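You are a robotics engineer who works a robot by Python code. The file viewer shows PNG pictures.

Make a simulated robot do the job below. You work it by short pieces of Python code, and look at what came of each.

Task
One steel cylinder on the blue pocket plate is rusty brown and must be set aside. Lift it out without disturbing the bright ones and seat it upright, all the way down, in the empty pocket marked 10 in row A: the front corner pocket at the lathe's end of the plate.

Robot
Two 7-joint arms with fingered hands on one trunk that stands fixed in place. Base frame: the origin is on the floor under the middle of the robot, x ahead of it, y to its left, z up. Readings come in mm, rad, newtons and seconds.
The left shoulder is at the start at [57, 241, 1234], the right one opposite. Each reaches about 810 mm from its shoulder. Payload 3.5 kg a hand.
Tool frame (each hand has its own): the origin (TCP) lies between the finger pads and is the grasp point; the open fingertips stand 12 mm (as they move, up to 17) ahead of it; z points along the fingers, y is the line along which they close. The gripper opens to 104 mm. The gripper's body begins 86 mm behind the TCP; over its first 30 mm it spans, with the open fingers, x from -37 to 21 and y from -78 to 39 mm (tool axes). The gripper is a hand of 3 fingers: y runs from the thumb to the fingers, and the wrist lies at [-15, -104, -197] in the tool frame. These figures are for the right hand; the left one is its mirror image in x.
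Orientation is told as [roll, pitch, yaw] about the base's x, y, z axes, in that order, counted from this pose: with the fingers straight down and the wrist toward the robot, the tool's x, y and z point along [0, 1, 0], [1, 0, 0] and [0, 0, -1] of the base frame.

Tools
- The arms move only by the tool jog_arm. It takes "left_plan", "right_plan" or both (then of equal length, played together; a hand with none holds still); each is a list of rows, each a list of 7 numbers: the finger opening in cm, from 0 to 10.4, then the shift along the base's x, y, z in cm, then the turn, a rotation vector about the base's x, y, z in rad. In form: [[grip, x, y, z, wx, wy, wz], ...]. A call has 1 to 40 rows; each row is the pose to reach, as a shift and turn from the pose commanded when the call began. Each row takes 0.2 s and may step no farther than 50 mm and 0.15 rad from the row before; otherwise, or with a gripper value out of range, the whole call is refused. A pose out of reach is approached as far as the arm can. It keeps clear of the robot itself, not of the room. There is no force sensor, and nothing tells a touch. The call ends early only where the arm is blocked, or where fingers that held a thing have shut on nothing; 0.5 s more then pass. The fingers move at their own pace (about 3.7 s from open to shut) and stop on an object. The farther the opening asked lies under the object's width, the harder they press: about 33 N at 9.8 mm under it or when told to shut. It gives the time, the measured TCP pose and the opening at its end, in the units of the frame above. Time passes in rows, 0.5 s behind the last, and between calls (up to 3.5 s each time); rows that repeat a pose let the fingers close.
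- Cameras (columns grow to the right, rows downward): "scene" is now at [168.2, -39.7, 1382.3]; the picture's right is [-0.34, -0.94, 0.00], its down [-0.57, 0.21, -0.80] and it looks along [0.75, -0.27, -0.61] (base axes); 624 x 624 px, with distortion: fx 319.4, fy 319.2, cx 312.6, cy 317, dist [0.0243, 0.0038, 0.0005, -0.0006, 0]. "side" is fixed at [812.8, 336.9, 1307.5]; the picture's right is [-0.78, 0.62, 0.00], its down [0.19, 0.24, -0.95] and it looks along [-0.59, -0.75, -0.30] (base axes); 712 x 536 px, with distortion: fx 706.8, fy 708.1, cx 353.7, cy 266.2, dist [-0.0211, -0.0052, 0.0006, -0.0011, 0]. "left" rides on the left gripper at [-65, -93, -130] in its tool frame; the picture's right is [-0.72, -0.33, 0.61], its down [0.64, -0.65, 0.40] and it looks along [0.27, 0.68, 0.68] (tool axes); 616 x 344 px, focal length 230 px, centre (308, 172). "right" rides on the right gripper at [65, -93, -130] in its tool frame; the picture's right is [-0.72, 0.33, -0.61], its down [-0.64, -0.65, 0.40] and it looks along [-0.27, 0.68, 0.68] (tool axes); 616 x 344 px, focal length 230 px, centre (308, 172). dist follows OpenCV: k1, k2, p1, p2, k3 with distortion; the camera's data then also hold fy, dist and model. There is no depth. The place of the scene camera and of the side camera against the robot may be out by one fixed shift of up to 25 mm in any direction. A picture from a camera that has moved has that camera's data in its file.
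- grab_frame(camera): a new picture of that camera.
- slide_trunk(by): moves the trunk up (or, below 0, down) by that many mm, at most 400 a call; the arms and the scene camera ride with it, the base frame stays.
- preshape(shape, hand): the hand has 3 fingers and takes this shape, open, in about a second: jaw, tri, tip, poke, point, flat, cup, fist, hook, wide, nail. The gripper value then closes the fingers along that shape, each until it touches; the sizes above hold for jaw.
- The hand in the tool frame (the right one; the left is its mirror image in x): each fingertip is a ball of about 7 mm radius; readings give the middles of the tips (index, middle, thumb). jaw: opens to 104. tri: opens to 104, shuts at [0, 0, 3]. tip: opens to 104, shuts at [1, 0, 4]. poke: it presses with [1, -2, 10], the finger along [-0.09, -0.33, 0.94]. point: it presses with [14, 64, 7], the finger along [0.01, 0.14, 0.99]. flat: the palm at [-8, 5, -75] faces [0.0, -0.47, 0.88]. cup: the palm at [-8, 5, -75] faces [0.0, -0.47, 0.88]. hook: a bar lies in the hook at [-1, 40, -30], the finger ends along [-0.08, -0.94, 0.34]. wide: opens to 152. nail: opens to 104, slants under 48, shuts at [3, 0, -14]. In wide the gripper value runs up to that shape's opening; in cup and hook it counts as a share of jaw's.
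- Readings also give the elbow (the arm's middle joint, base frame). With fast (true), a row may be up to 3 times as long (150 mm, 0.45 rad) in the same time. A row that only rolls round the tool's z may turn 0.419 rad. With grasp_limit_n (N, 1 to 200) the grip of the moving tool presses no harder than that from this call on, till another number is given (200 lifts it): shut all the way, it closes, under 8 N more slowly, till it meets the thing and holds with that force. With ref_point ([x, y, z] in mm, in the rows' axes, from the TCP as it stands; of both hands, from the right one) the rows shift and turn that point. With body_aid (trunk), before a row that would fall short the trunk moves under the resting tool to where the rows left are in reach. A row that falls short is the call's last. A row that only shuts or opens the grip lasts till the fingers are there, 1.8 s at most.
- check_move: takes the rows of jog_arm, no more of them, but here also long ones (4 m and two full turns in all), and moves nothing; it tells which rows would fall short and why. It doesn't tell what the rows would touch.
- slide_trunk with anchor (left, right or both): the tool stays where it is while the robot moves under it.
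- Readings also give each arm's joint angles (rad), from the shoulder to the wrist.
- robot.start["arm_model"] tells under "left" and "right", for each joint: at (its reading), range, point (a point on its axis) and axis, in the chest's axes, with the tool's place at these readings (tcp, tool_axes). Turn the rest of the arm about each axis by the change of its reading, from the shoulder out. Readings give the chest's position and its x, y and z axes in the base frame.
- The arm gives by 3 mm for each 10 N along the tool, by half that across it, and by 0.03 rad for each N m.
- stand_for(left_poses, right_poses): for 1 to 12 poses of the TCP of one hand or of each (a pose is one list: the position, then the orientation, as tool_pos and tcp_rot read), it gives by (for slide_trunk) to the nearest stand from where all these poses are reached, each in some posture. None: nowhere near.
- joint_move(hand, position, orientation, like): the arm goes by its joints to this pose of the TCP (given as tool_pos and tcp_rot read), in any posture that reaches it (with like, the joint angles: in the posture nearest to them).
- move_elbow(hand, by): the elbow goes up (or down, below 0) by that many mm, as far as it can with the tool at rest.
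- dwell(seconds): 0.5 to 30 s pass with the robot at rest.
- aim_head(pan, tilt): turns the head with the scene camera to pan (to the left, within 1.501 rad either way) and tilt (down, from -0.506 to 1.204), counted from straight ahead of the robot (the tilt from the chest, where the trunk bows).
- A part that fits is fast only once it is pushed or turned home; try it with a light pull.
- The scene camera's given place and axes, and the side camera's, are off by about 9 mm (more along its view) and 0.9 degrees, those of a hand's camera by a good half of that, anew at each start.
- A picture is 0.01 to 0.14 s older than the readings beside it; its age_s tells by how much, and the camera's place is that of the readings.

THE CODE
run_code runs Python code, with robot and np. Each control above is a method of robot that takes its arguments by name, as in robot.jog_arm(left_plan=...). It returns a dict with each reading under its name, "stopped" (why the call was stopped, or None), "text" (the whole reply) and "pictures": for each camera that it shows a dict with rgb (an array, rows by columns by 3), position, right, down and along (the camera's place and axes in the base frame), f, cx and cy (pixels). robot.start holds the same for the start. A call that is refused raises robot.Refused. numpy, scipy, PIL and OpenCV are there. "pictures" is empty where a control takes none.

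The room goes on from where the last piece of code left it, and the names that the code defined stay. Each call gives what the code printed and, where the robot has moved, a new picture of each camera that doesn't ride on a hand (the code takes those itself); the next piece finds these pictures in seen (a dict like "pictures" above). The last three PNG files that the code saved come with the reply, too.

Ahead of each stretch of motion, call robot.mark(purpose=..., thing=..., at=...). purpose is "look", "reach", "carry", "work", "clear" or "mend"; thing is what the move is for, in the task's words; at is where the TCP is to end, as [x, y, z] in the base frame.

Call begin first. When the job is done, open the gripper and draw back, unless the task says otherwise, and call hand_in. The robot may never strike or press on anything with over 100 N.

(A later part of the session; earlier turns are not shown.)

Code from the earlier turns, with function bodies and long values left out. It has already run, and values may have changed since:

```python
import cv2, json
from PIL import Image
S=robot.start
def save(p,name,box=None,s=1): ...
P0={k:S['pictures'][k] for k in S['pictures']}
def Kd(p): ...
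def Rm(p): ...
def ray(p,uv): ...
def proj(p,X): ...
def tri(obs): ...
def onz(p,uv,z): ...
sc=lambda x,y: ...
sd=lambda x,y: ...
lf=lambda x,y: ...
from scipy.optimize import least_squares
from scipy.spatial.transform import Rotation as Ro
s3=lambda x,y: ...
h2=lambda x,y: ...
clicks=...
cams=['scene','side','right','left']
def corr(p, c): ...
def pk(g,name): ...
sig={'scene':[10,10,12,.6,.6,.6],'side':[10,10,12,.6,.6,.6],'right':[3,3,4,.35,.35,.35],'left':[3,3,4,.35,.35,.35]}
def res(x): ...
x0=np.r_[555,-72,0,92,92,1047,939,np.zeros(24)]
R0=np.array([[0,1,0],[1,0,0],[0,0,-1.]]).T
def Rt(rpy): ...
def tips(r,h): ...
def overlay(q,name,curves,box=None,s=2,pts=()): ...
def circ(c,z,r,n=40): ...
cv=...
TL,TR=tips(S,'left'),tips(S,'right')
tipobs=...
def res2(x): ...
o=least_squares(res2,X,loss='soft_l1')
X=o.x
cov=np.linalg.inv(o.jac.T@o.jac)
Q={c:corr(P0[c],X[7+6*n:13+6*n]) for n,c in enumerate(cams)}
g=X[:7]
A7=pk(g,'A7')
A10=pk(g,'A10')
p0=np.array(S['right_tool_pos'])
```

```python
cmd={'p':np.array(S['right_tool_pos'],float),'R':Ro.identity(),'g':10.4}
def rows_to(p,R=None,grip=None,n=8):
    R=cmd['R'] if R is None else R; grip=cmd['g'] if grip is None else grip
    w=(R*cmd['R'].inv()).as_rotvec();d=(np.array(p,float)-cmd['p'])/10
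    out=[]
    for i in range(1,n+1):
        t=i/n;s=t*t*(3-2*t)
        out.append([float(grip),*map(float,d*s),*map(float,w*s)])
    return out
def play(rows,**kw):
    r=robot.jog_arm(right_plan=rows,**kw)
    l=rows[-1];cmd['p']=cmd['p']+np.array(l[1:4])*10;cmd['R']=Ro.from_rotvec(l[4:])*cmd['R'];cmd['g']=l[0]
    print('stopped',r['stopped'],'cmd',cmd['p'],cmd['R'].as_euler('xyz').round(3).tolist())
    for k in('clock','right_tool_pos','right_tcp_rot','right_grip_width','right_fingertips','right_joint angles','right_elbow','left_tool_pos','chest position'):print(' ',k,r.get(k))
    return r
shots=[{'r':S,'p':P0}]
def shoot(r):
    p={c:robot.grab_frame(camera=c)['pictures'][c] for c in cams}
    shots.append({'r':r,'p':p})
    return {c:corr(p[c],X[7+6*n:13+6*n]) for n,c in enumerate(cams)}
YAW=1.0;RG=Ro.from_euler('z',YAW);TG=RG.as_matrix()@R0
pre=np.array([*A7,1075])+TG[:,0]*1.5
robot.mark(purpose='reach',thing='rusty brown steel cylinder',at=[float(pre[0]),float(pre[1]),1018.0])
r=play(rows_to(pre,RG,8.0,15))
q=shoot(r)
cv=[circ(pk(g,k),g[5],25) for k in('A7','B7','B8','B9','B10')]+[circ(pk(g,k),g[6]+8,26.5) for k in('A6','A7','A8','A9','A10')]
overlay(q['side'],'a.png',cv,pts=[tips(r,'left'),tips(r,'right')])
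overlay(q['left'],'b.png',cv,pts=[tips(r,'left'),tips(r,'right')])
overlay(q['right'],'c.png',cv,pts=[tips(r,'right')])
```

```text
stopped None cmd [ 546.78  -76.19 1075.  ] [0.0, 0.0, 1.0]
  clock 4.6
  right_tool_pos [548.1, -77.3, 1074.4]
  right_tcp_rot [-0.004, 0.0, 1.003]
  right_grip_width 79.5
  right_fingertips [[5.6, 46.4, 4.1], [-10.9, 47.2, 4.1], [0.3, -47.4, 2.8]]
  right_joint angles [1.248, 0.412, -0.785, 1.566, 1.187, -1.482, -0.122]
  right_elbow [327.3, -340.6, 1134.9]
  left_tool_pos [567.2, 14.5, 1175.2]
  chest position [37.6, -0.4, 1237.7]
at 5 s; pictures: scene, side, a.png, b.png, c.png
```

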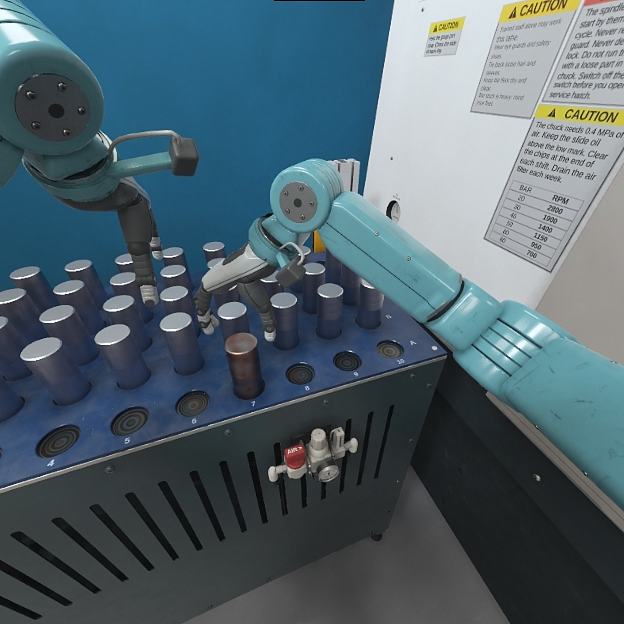

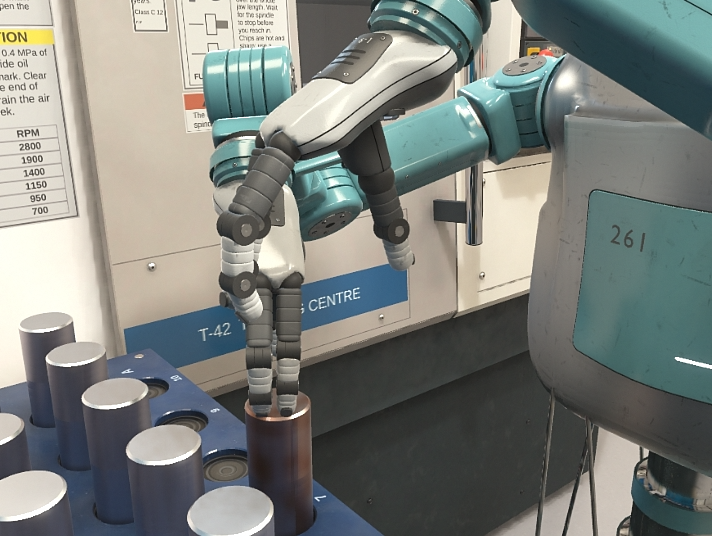

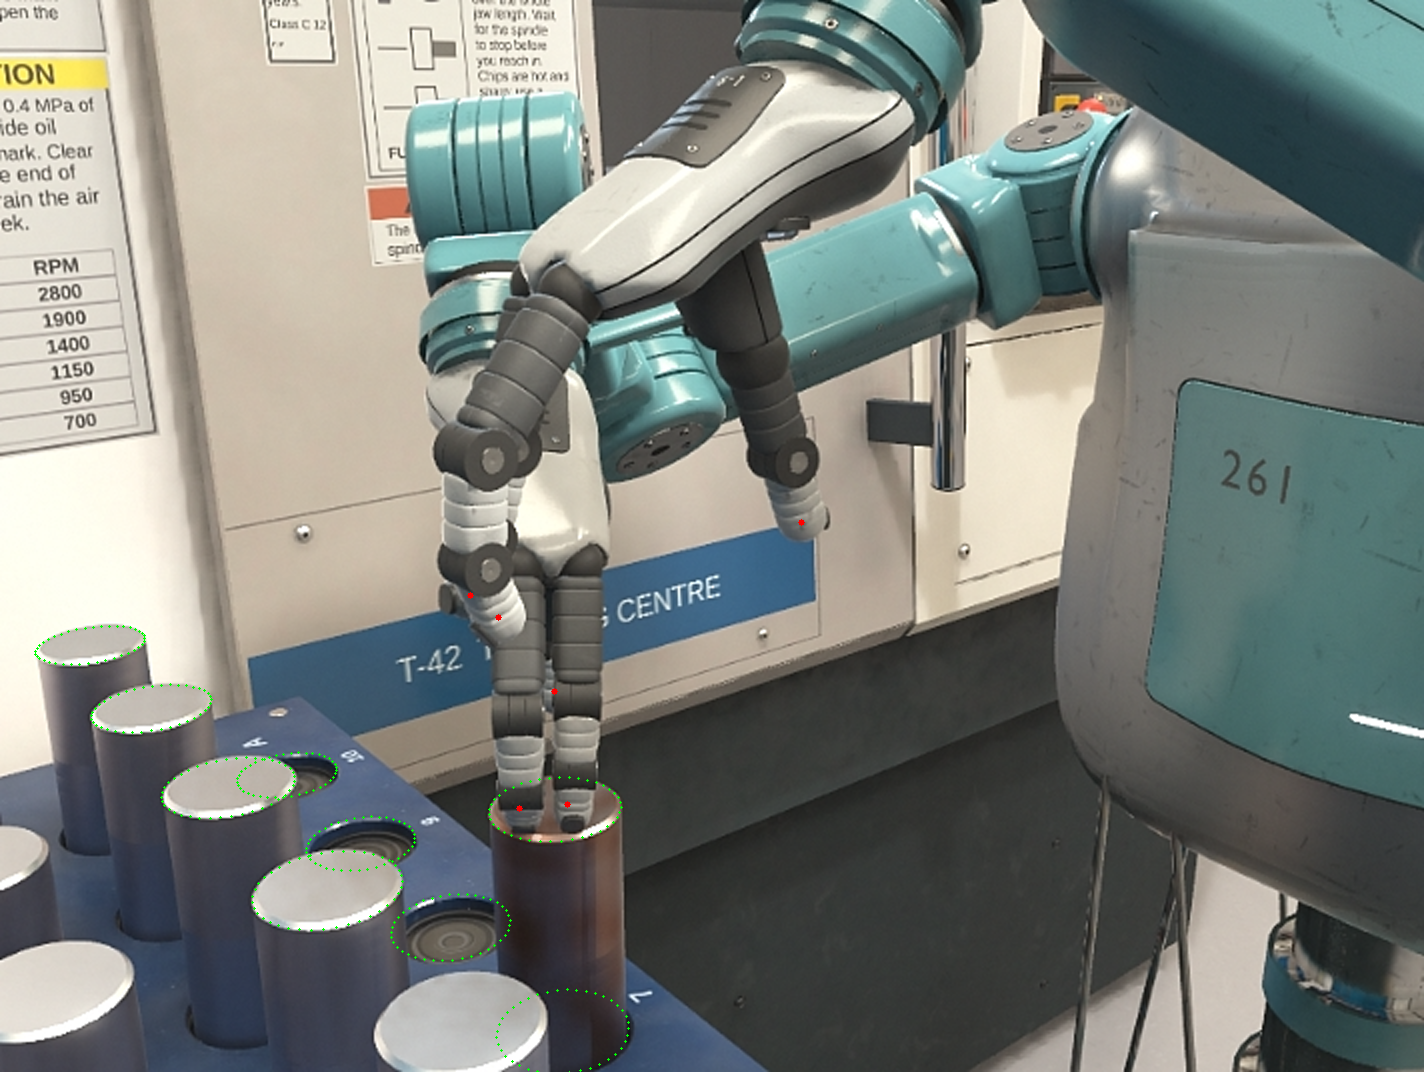

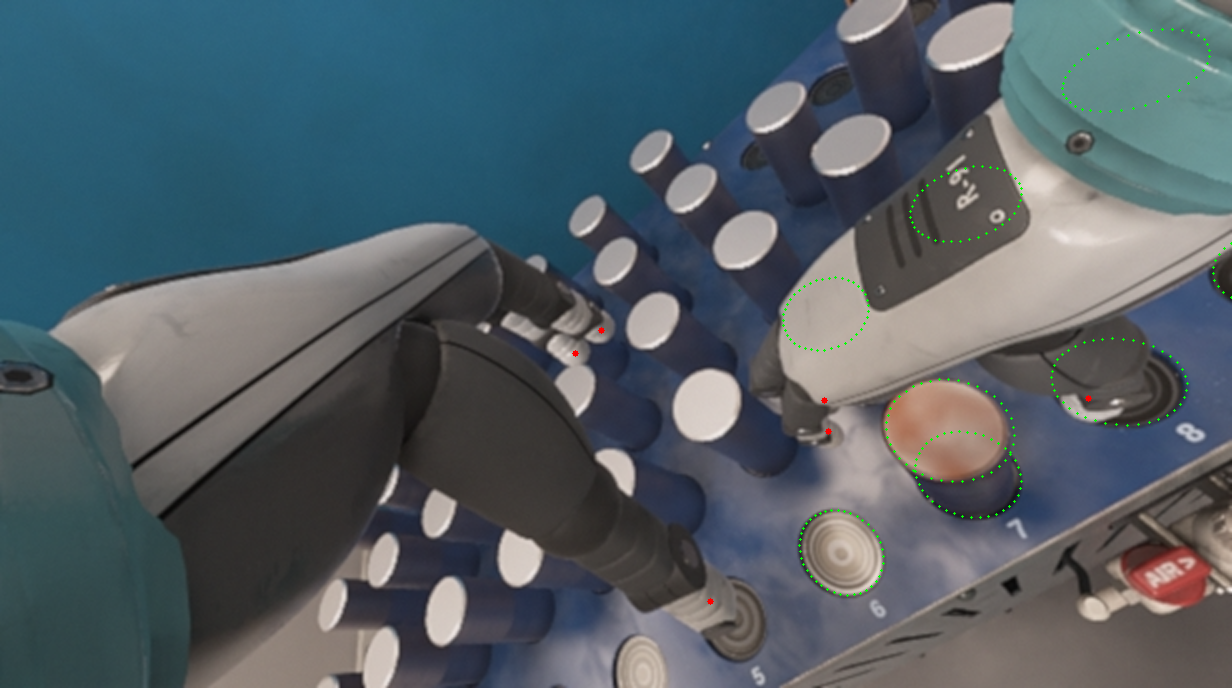

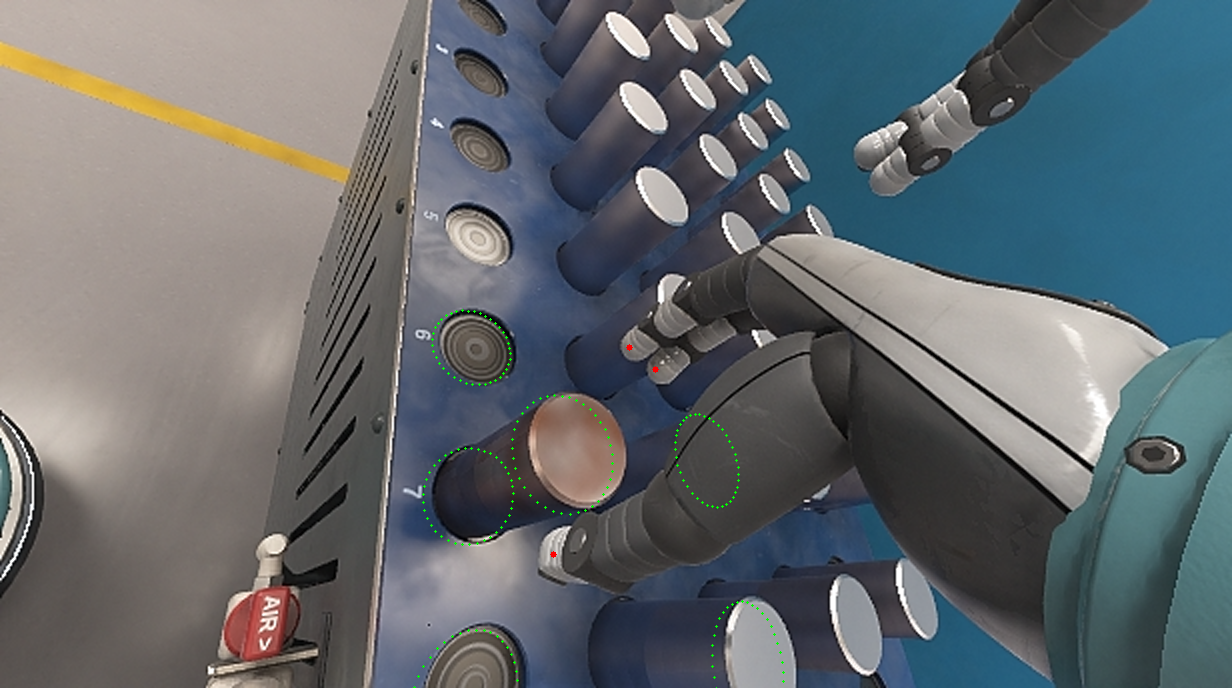

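```python
H=lambda d:{k:h2(*v) for k,v in d.items()}
OBS={(0,c):dict(t=clicks[c]['t'],f=clicks[c]['f'],x=tipobs[c]) for c in cams}
T1=tips(r,'right')
OBS[(1,'right')]=dict(t=H(dict(A7=(578,449),B5=(662,195),B4=(643,106),B3=(628,36),C4=(717,155),C3=(697,89),C8=(856,625),D8=(915,599),D4=(774,193),D3=(752,131))),f=H(dict(A6=(476,349),A5=(477,238),A4=(479,147),A3=(480,75))),x=[(TL[0],h2(888,177)),(TL[1],h2(871,152)),(T1[0],h2(632,348)),(T1[1],h2(660,370)),(T1[2],h2(556,556))])
OBS[(1,'side')]=dict(t={},f={},x=[(T1[0],h2(573,808)),(T1[1],h2(522,812))])
OBS[(1,'scene')]=dict(t={},f={},x=[(T1[0],(209.5,331)),(T1[2],(269.5,336.5))])
sig={'scene':[12,12,14,.6,.6,.6],'side':[12,12,14,.6,.6,.6],'right':[3,3,5,.35,.35,.35],'left':[3,3,5,.35,.35,.35]}
def camq(x,s,c):
    n=cams.index(c);cc=x[7+6*n:13+6*n].copy()
    if c=='right' and 31+6*s<len(x): cc=cc+x[31+6*s:37+6*s]
    return corr(shots[s]['p'][c],cc)
def ellc(q,c,z,rad):
    u=proj(q,circ(c,z,rad,16));m=u.mean(0);d=u-m
    A=np.c_[d[:,0]**2,d[:,0]*d[:,1],d[:,1]**2,d];k=np.linalg.lstsq(A,np.ones(16),rcond=None)[0]
    return m+np.linalg.solve([[2*k[0],k[1]],[k[1],2*k[2]]],-k[3:])
def res3(x,verbose=False):
    g=x[:7];r=[]
    for (s,c),ob in OBS.items():
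        q=camq(x,s,c);e={}
        for k,uv in ob['t'].items():
            d=ellc(q,pk(g,k),g[5]-.7,24.5)-uv;e['t'+k]=d
            r+=list(d/np.hypot(.35,.4*q['f']/np.linalg.norm([*pk(g,k),g[5]]-q['position'])))
        for k,uv in ob['f'].items():
            d=proj(q,[*pk(g,k),g[6]])[0]-uv;e['f'+k]=d;r+=list(d/.35)
        for i,(Xp,uv) in enumerate(ob['x']):
            d=proj(q,Xp)[0]-uv;e['x%d'%i]=d
            r+=list(d/(1.5*q['f']/np.linalg.norm(Xp-q['position'])+.3))
        if verbose: print(s,c,{k:v.round(1).tolist() for k,v in e.items()})
    for n,c in enumerate(cams): r+=list(x[7+6*n:13+6*n]/sig[c])
    r+=list((x[31:].reshape(-1,6)/[.4,.4,.4,.1,.1,.1]).ravel())
    return np.array(r)
def fit():
    global X,g
    x0=np.r_[X,np.zeros(31+6*len(shots)-len(X))]
    o=least_squares(res3,x0,loss='soft_l1',x_scale='jac');X=o.x;g=X[:7];cov=np.linalg.inv(o.jac.T@o.jac)
    print(X[:7],np.sqrt(np.diag(cov))[:7]);print(X[7:].reshape(-1,6));res3(X,True)
fit()
cv=[circ(pk(g,k),g[5]-1,25) for k in('A7','B7','B8','B9','B10','B5')]+[circ(pk(g,k),g[6]+8,26.5) for k in('A5','A6','A7','A8','A9','A10')]
overlay(camq(X,1,'right'),'a.png',cv,(170,80,430,344),4,pts=[tips(r,'right')])
overlay(camq(X,1,'scene'),'b.png',cv,(160,260,420,420),5,pts=[tips(r,'right')])
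```

```text
[ 549.37  -76.15    0.14   91.7    93.25 1047.16  938.3 ] [0.74 0.54 0.13 0.27 0.25 0.78 1.08]
[[15.61  2.85  5.6   0.11 -0.02 -0.17]
 [ 9.29 -2.42  5.21 -0.12  0.28  0.24]
 [-4.    0.04 -4.35  0.14 -0.46 -0.08]
 [-4.55  2.13  0.18 -0.19 -0.02  0.01]
 [ 0.36 -0.15 -0.09 -0.12 -0.09 -0.01]
 [-0.49  0.15  0.07  0.18  0.05 -0.  ]]
0 scene {'tA7': [0.1, -0.1], 'tB4': [-0.5, 0.1], 'tB5': [-0.3, 0.1], 'tB6': [-0.5, 0.1], 'tB7': [-0.1, -0.0], 'tB8': [-0.4, 0.2], 'tB9': [-0.1, 0.4], 'tB10': [0.2, 0.2], 'tC4': [-0.6, 0.1], 'tC5': [-0.3, -0.1], 'tC6': [0.1, 0.1], 'tC7': [-0.0, 0.1], 'tC8': [-0.4, 0.2], 'tC9': [0.1, -0.1], 'tC10': [0.1, 0.1], 'tD4': [-0.1, -0.2], 'tD6': [0.1, -0.1], 'tD7': [-0.2, 0.0], 'tD8': [-0.0, 0.3], 'tD9': [0.2, 0.3], 'tD10': [0.5, 0.1], 'tE4': [0.2, 0.3], 'tE3': [-0.4, -0.0], 'tE7': [0.6, 0.3], 'fA4': [1.3, -1.1], 'fA5': [0.3, -1.0], 'fA6': [0.7, -0.7], 'fA8': [-0.1, 0.1], 'fA9': [-0.3, -0.2], 'fA10': [0.5, -0.6], 'x0': [0.6, 2.2], 'x1': [-0.2, 2.1], 'x2': [3.0, 0.3], 'x3': [2.2, -0.3]}
0 side {'tB10': [-0.4, -0.3], 'tB9': [0.2, 0.2], 'tB8': [-0.8, 0.1], 'tB7': [0.3, 0.1], 'tB6': [-0.1, -0.4], 'tA7': [-0.1, 0.4], 'fA8': [0.2, -0.1], 'x0': [0.5, 2.0], 'x1': [0.3, 0.0], 'x2': [0.6, 1.3]}
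0 right {'tB8': [0.1, -1.3], 'tB9': [0.0, -0.8], 'tB10': [0.1, -0.2], 'tC8': [-0.4, -0.4], 'tC9': [0.1, 0.2], 'tC10': [0.1, -0.0], 'tD8': [0.1, -0.2], 'tD9': [0.0, 1.0], 'tD10': [0.3, 1.0], 'fA6': [-0.1, 0.2], 'fA8': [0.0, 0.4], 'fA9': [-0.3, -0.0], 'fA10': [0.1, -0.2], 'x0': [1.7, 1.0], 'x1': [1.4, 0.6], 'x2': [3.6, -1.9]}
0 left {'tA7': [0.5, 0.3], 'tB7': [0.1, -0.1], 'tB8': [-1.3, 0.1], 'tB9': [0.2, 0.1], 'tB6': [-0.3, -0.1], 'tC7': [-0.3, -0.3], 'tC8': [-0.5, 0.4], 'tC9': [-0.2, 0.1], 'tC6': [0.3, -0.1], 'tD7': [-0.2, -0.1], 'tD8': [-0.3, -0.4], 'tD6': [0.2, -0.5], 'tE7': [0.1, -0.2], 'tE6': [0.2, 0.3], 'fA8': [0.5, 0.2], 'fA6': [-0.1, -0.1], 'x0': [2.0, 2.0], 'x1': [2.0, 1.5], 'x2': [-0.4, -1.2]}
1 right {'tA7': [-1.1, 0.4], 'tB5': [-0.0, -0.2], 'tB4': [0.1, 0.1], 'tB3': [0.1, -0.5], 'tC4': [0.1, 0.3], 'tC3': [0.3, -0.2], 'tC8': [-0.8, -0.2], 'tD8': [0.3, 0.4], 'tD4': [-0.1, 0.2], 'tD3': [0.0, -0.1], 'fA6': [0.0, -0.0], 'fA5': [0.2, -0.3], 'fA4': [-0.3, 0.9], 'fA3': [-0.4, 0.9], 'x0': [-2.4, 0.1], 'x1': [-1.6, -1.1], 'x2': [2.2, -1.3], 'x3': [1.1, -1.5], 'x4': [4.1, -1.8]}
1 side {'x0': [-1.5, -0.7], 'x1': [0.0, -1.1]}
1 scene {'x0': [-0.4, -1.9], 'x1': [0.1, -1.7]}
at 5 s; pictures: a.png, b.png
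```

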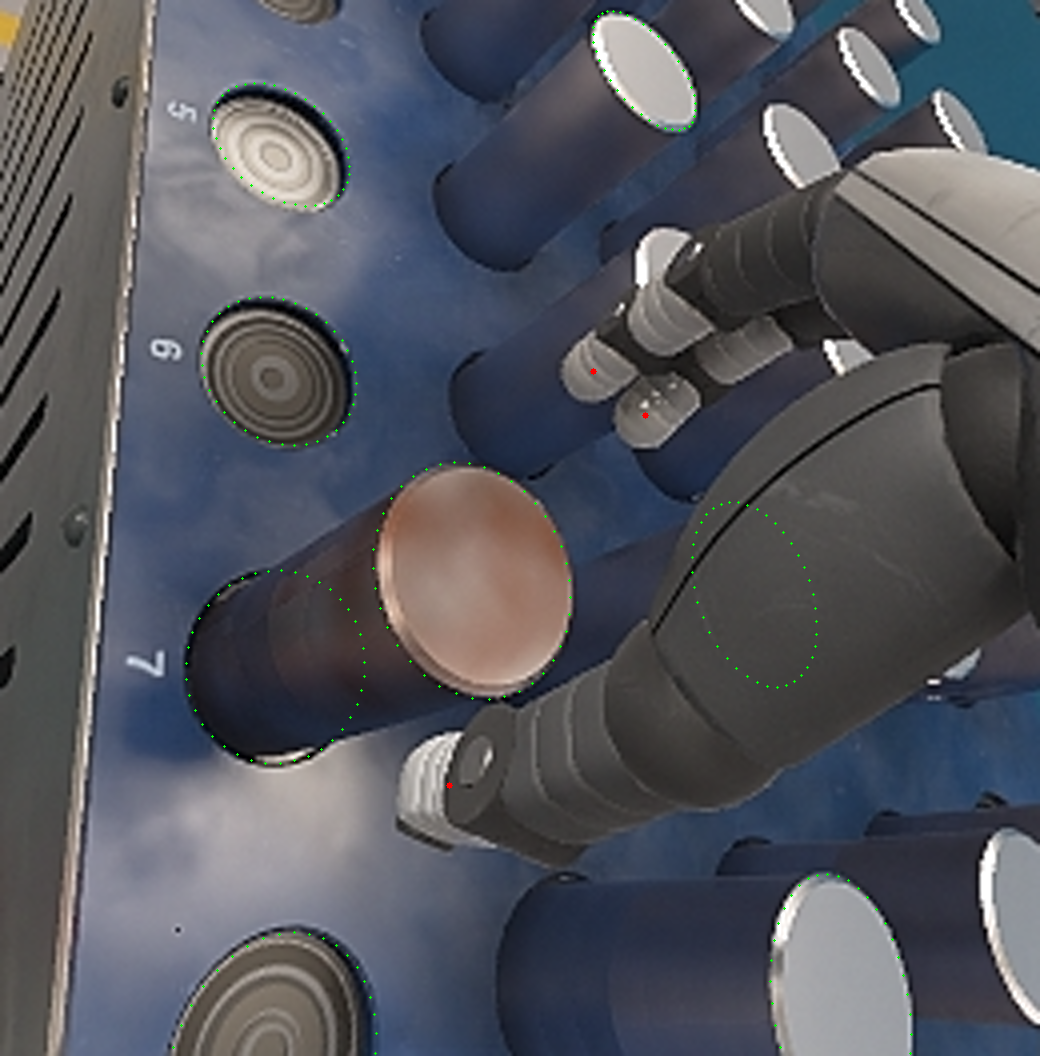

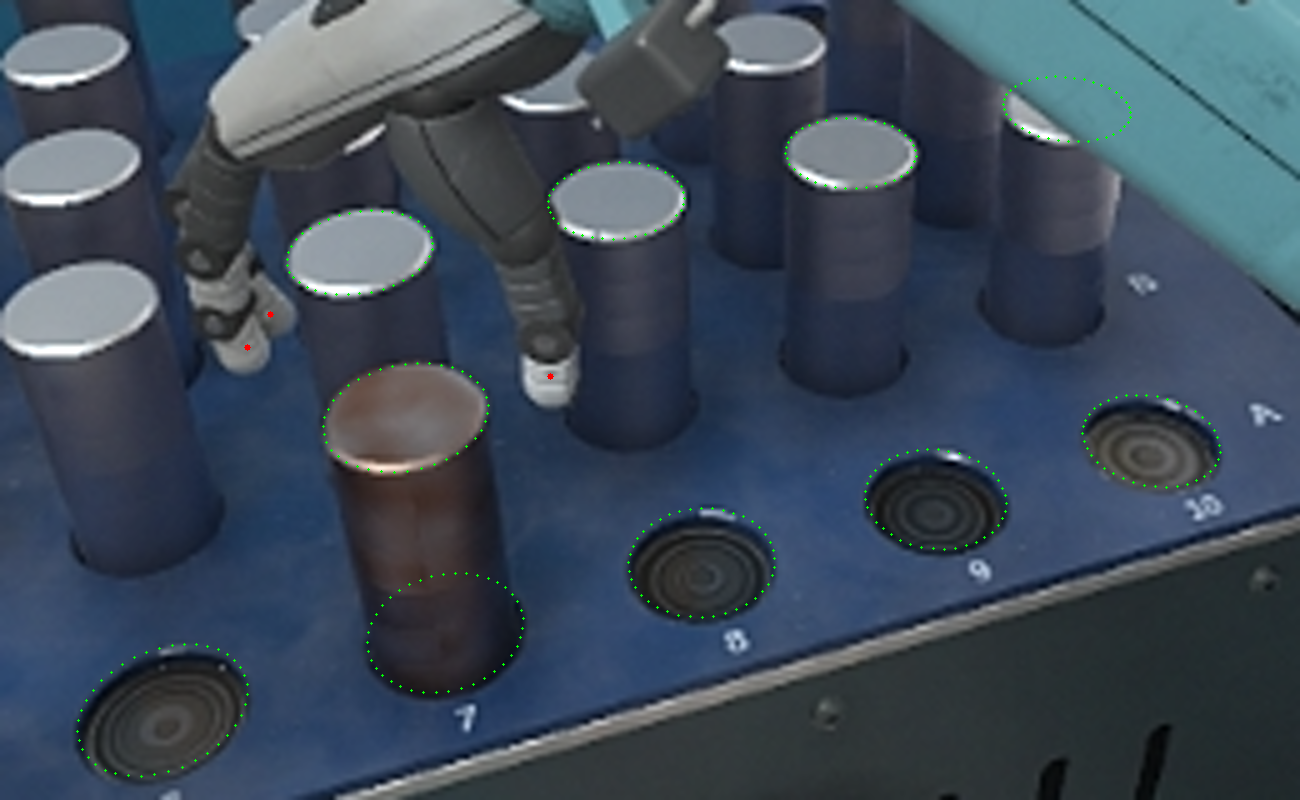

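```python
robot.mark(purpose='reach',thing='rusty brown steel cylinder',at=[547.5,-75.0,1021.0])
r=play(rows_to([546.9,-74.7,1021],n=5))
q=shoot(r)
overlay(q['side'],'a.png',cv,(100,280,400,536),4,pts=[tips(r,'right')])
overlay(q['scene'],'b.png',cv,(160,260,420,420),5,pts=[tips(r,'right')])
overlay(q['right'],'c.png',cv,(150,0,500,344),3,pts=[tips(r,'right')])
```

```text
stopped None cmd [ 546.9  -74.7 1021. ] [0.0, 0.0, 1.0]
  clock 6.0
  right_tool_pos [548.2, -77.0, 1020.5]
  right_tcp_rot [0.001, -0.001, 0.999]
  right_grip_width 79.5
  right_fingertips [[5.6, 46.4, 4.1], [-10.9, 47.2, 4.1], [0.3, -47.4, 2.8]]
  right_joint angles [1.147, 0.419, -0.815, 1.56, 1.133, -1.388, -0.159]
  right_elbow [309.9, -345.1, 1110.3]
  left_tool_pos [567.2, 14.5, 1175.2]
  chest position [37.6, -0.4, 1237.7]
at 6 s; pictures: scene, side, a.png, b.png, c.png
```

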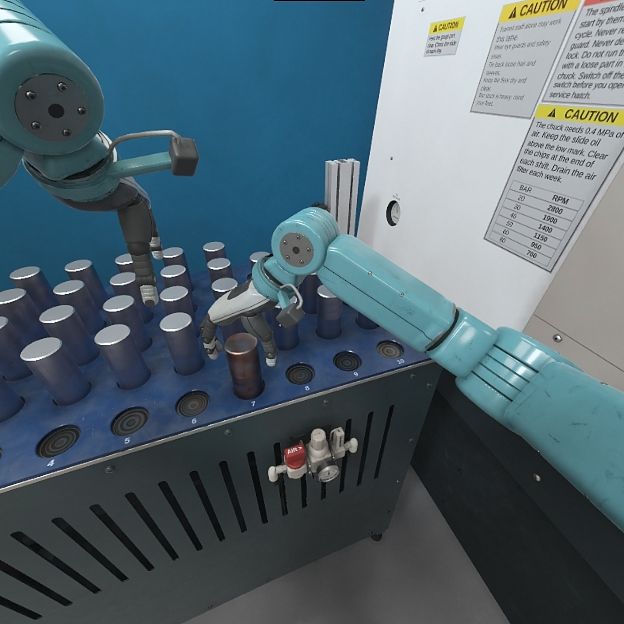

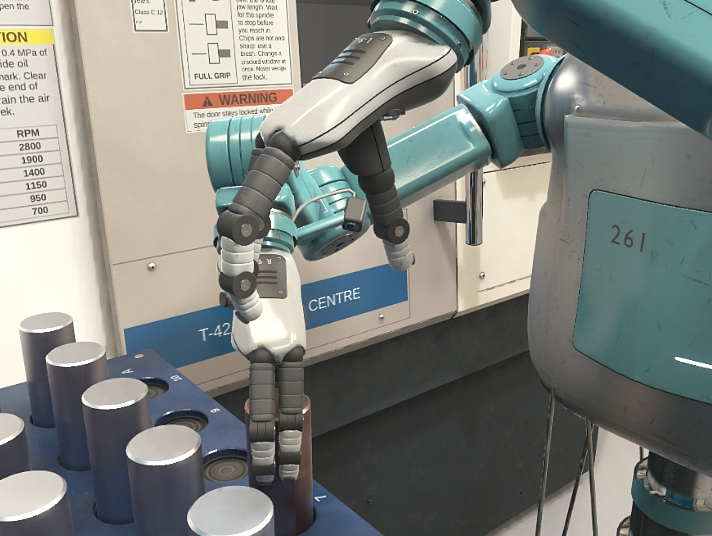

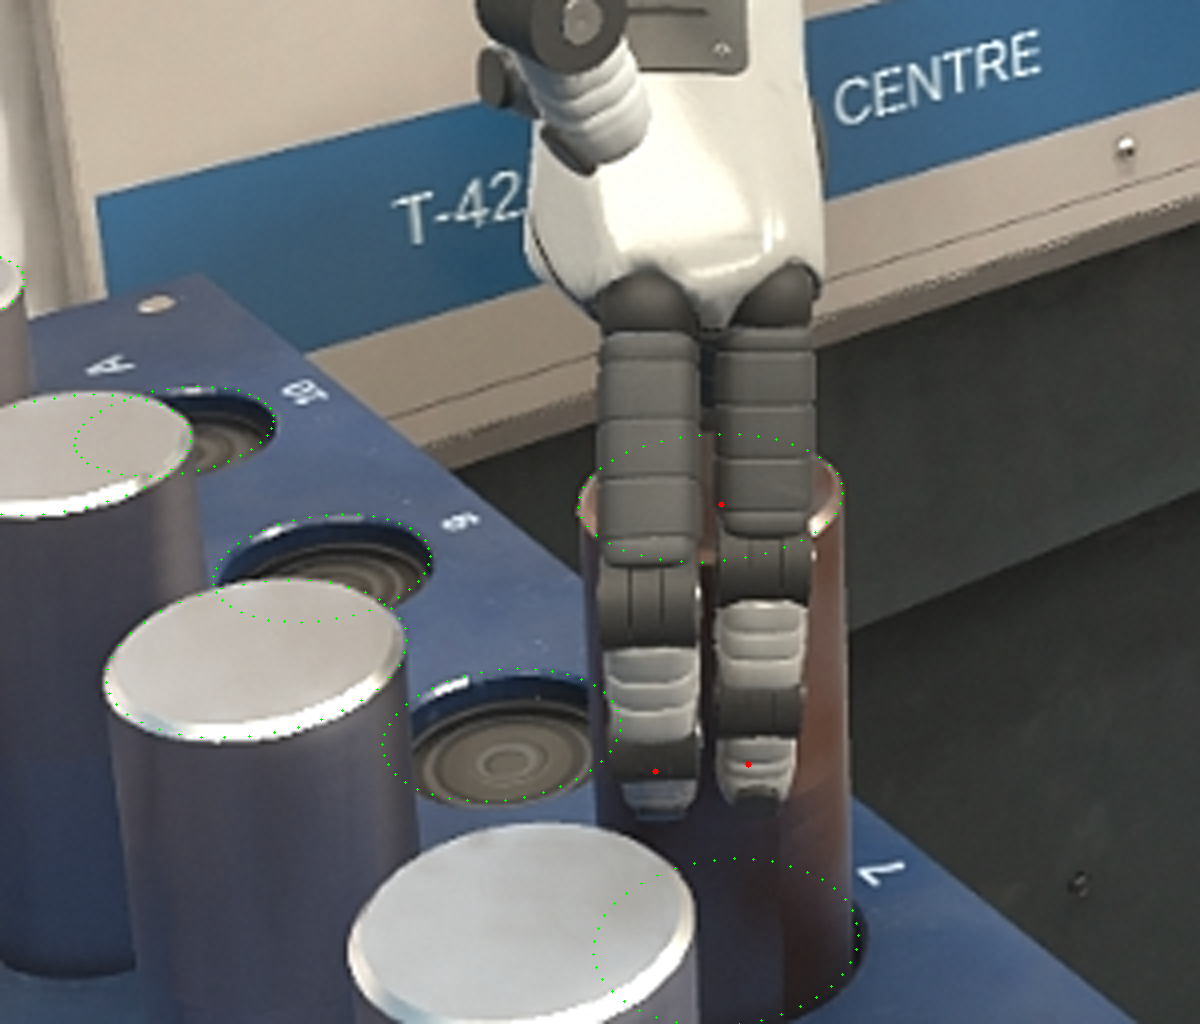

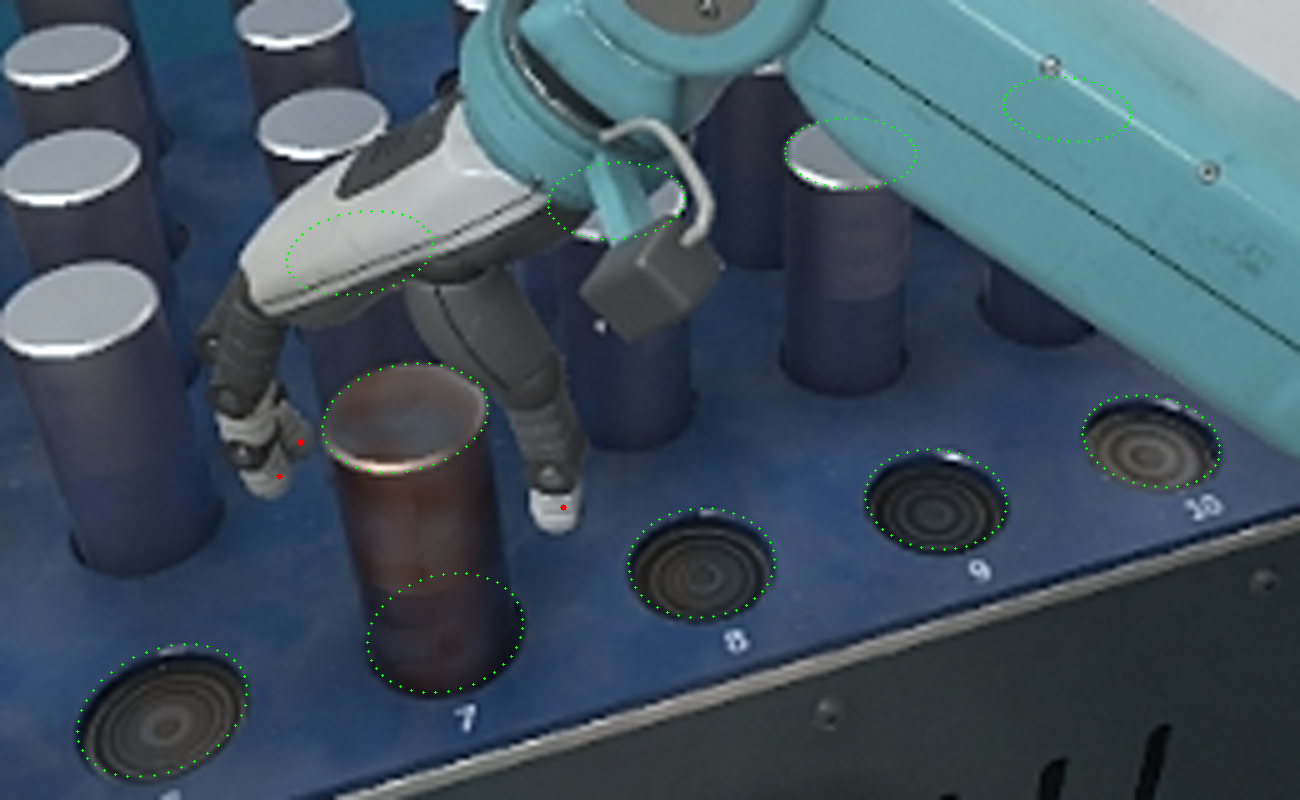

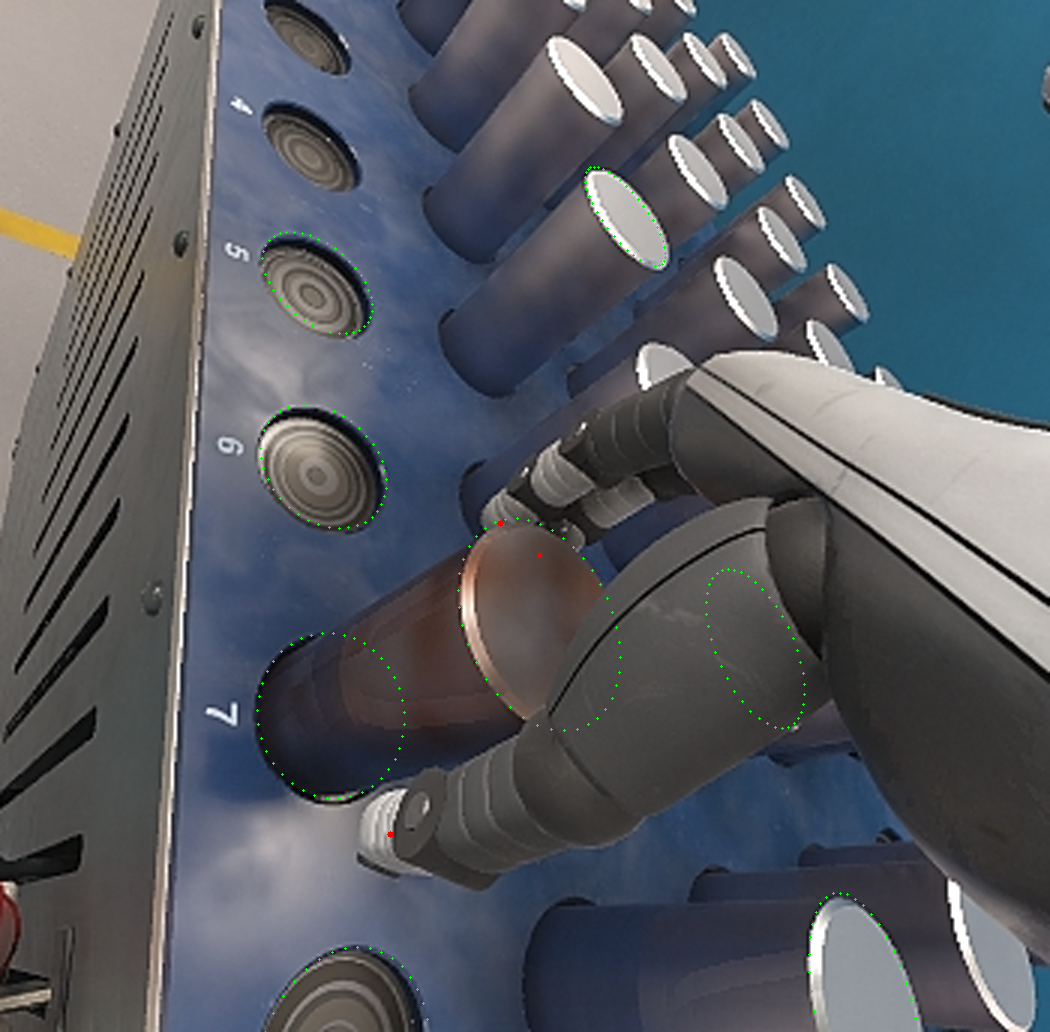

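```python
r=play([[3.0,0,0,0,0,0,0]])
q=shoot(r)
overlay(q['side'],'a.png',cv,(100,280,400,536),4,pts=[tips(r,'right')])
overlay(q['scene'],'b.png',cv,(160,260,420,420),5,pts=[tips(r,'right')])
overlay(q['right'],'c.png',cv,(150,0,500,344),3,pts=[tips(r,'right')])
```

```text
stopped None cmd [ 546.9  -74.7 1021. ] [0.0, 0.0, 1.0]
  clock 7.5
  right_tool_pos [548.0, -76.9, 1020.3]
  right_tcp_rot [0.001, -0.001, 0.997]
  right_grip_width 36.7
  right_fingertips [[6.2, 27.3, 3.8], [-11.3, 26.6, 4.3], [-0.2, -28.9, 2.8]]
  right_joint angles [1.147, 0.419, -0.815, 1.562, 1.133, -1.388, -0.157]
  right_elbow [309.9, -345.1, 1110.3]
  left_tool_pos [567.2, 14.5, 1175.3]
  chest position [37.6, -0.3, 1237.7]
at 7 s; pictures: scene, side, a.png, b.png, c.png
```

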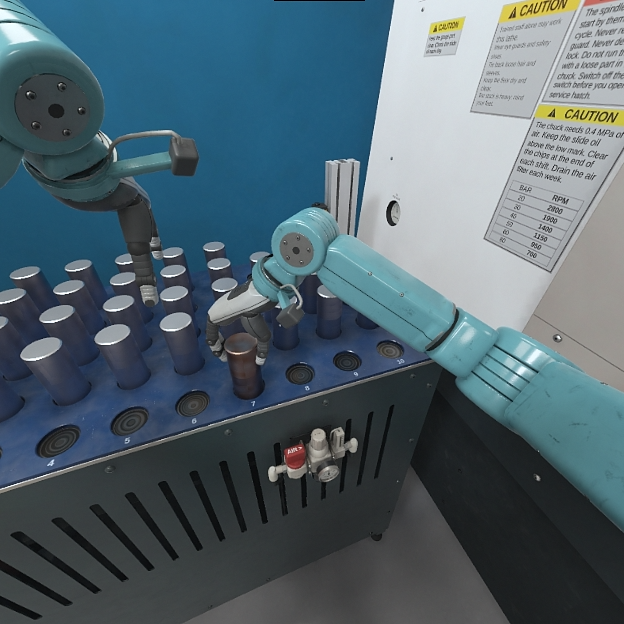

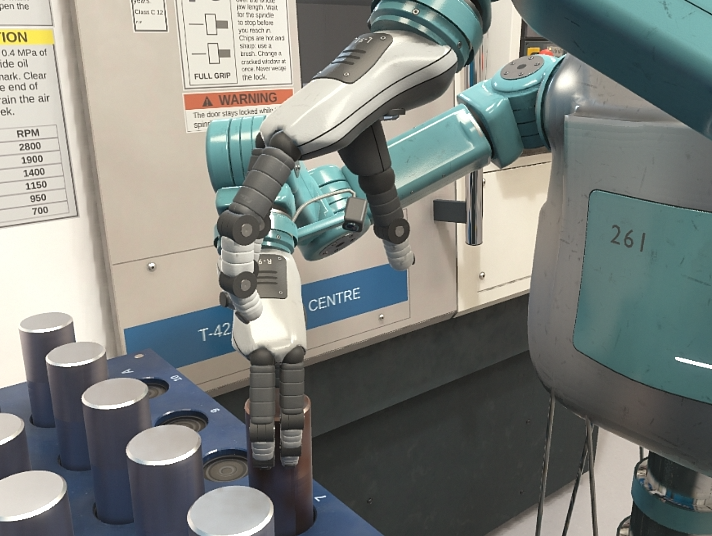

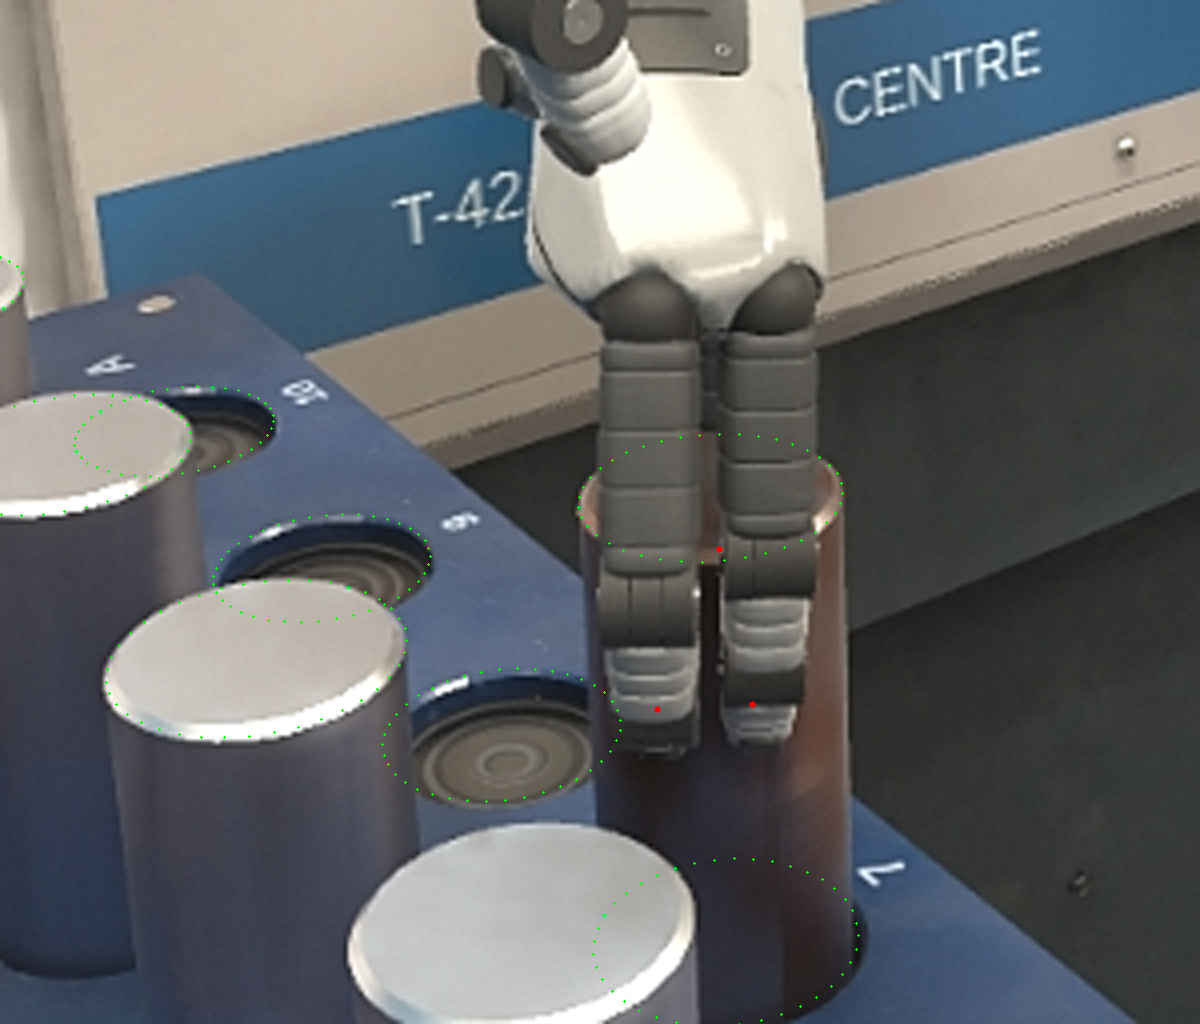

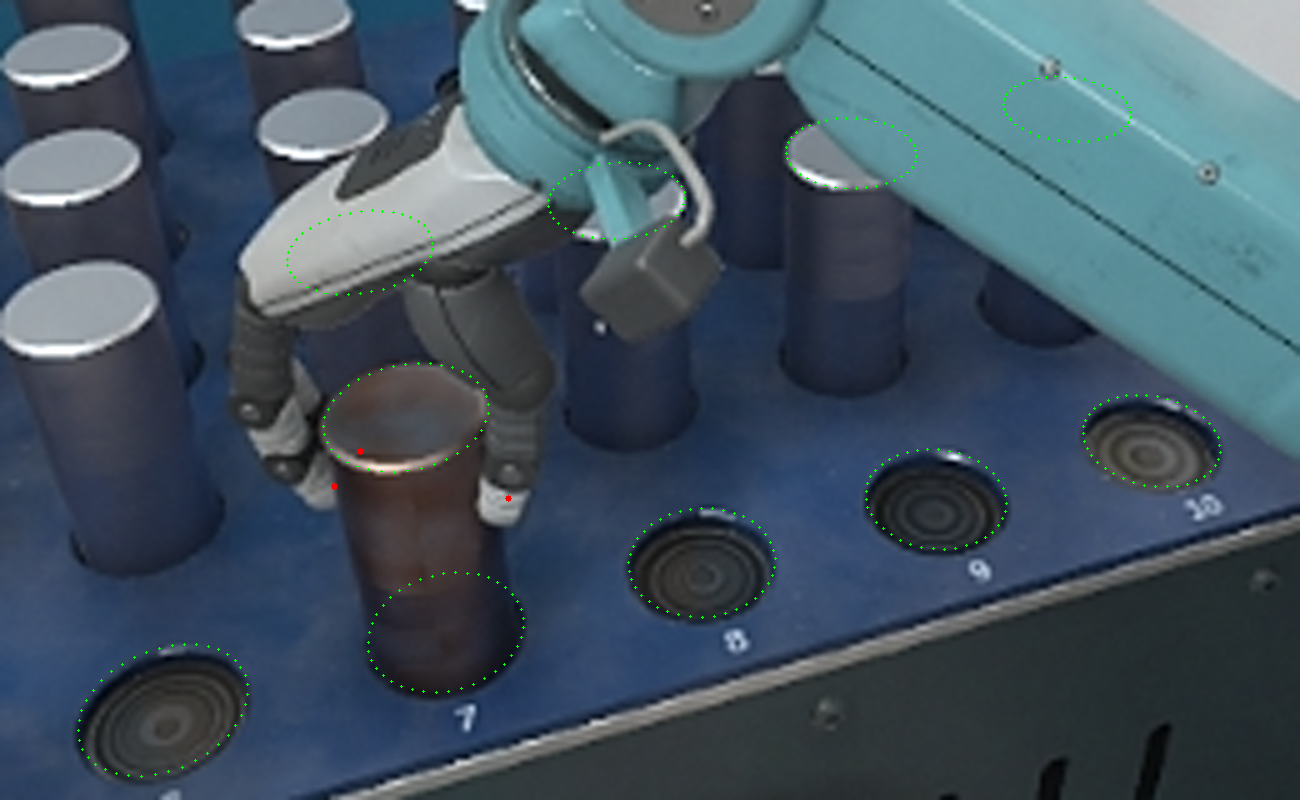

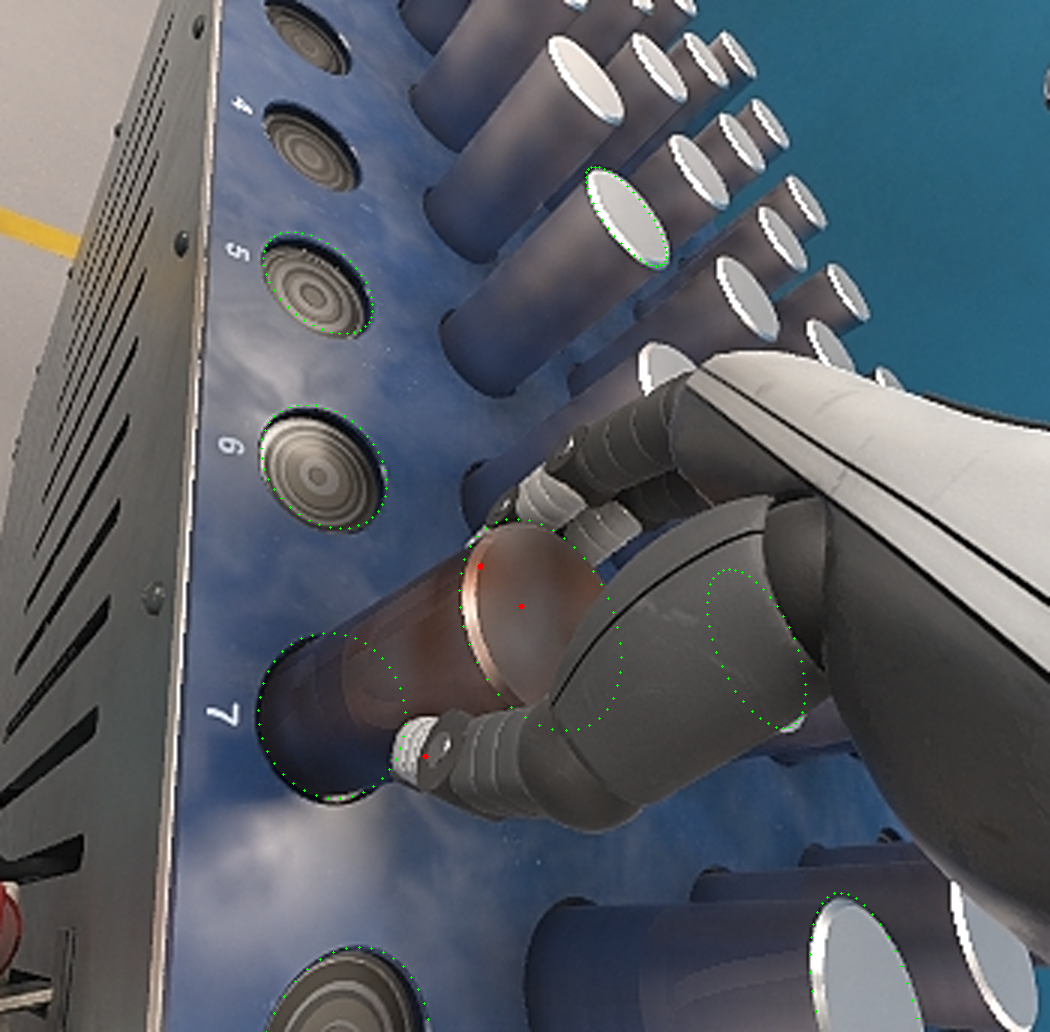

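```python
robot.mark(purpose='carry',thing='rusty brown steel cylinder',at=[548.7,-356.5,1020.0])
r=play([[0,0,0,0,0,0,0]]+rows_to(cmd['p']+[0,0,40],grip=0,n=6))
q=shoot(r)
overlay(q['side'],'a.png',cv,(100,280,400,536),4,pts=[tips(r,'right')])
overlay(q['scene'],'b.png',cv,(160,260,420,420),5,pts=[tips(r,'right')])
overlay(q['right'],'c.png',cv,(150,0,500,344),3,pts=[tips(r,'right')])
```

```text
stopped None cmd [ 546.9  -74.7 1061. ] [0.0, 0.0, 1.0]
  clock 9.9
  right_tool_pos [548.7, -73.4, 1061.1]
  right_tcp_rot [0.003, -0.001, 0.999]
  right_grip_width 34.8
  right_fingertips [[4.8, 27.2, 3.8], [-11.3, 26.6, 4.3], [0.2, -29.9, 2.6]]
  right_joint angles [1.223, 0.4, -0.792, 1.56, 1.166, -1.463, -0.124]
  right_elbow [324.0, -341.8, 1125.5]
  left_tool_pos [568.3, 13.3, 1177.1]
  chest position [38.0, 0.1, 1237.2]
at 10 s; pictures: scene, side, a.png, b.png, c.png
```

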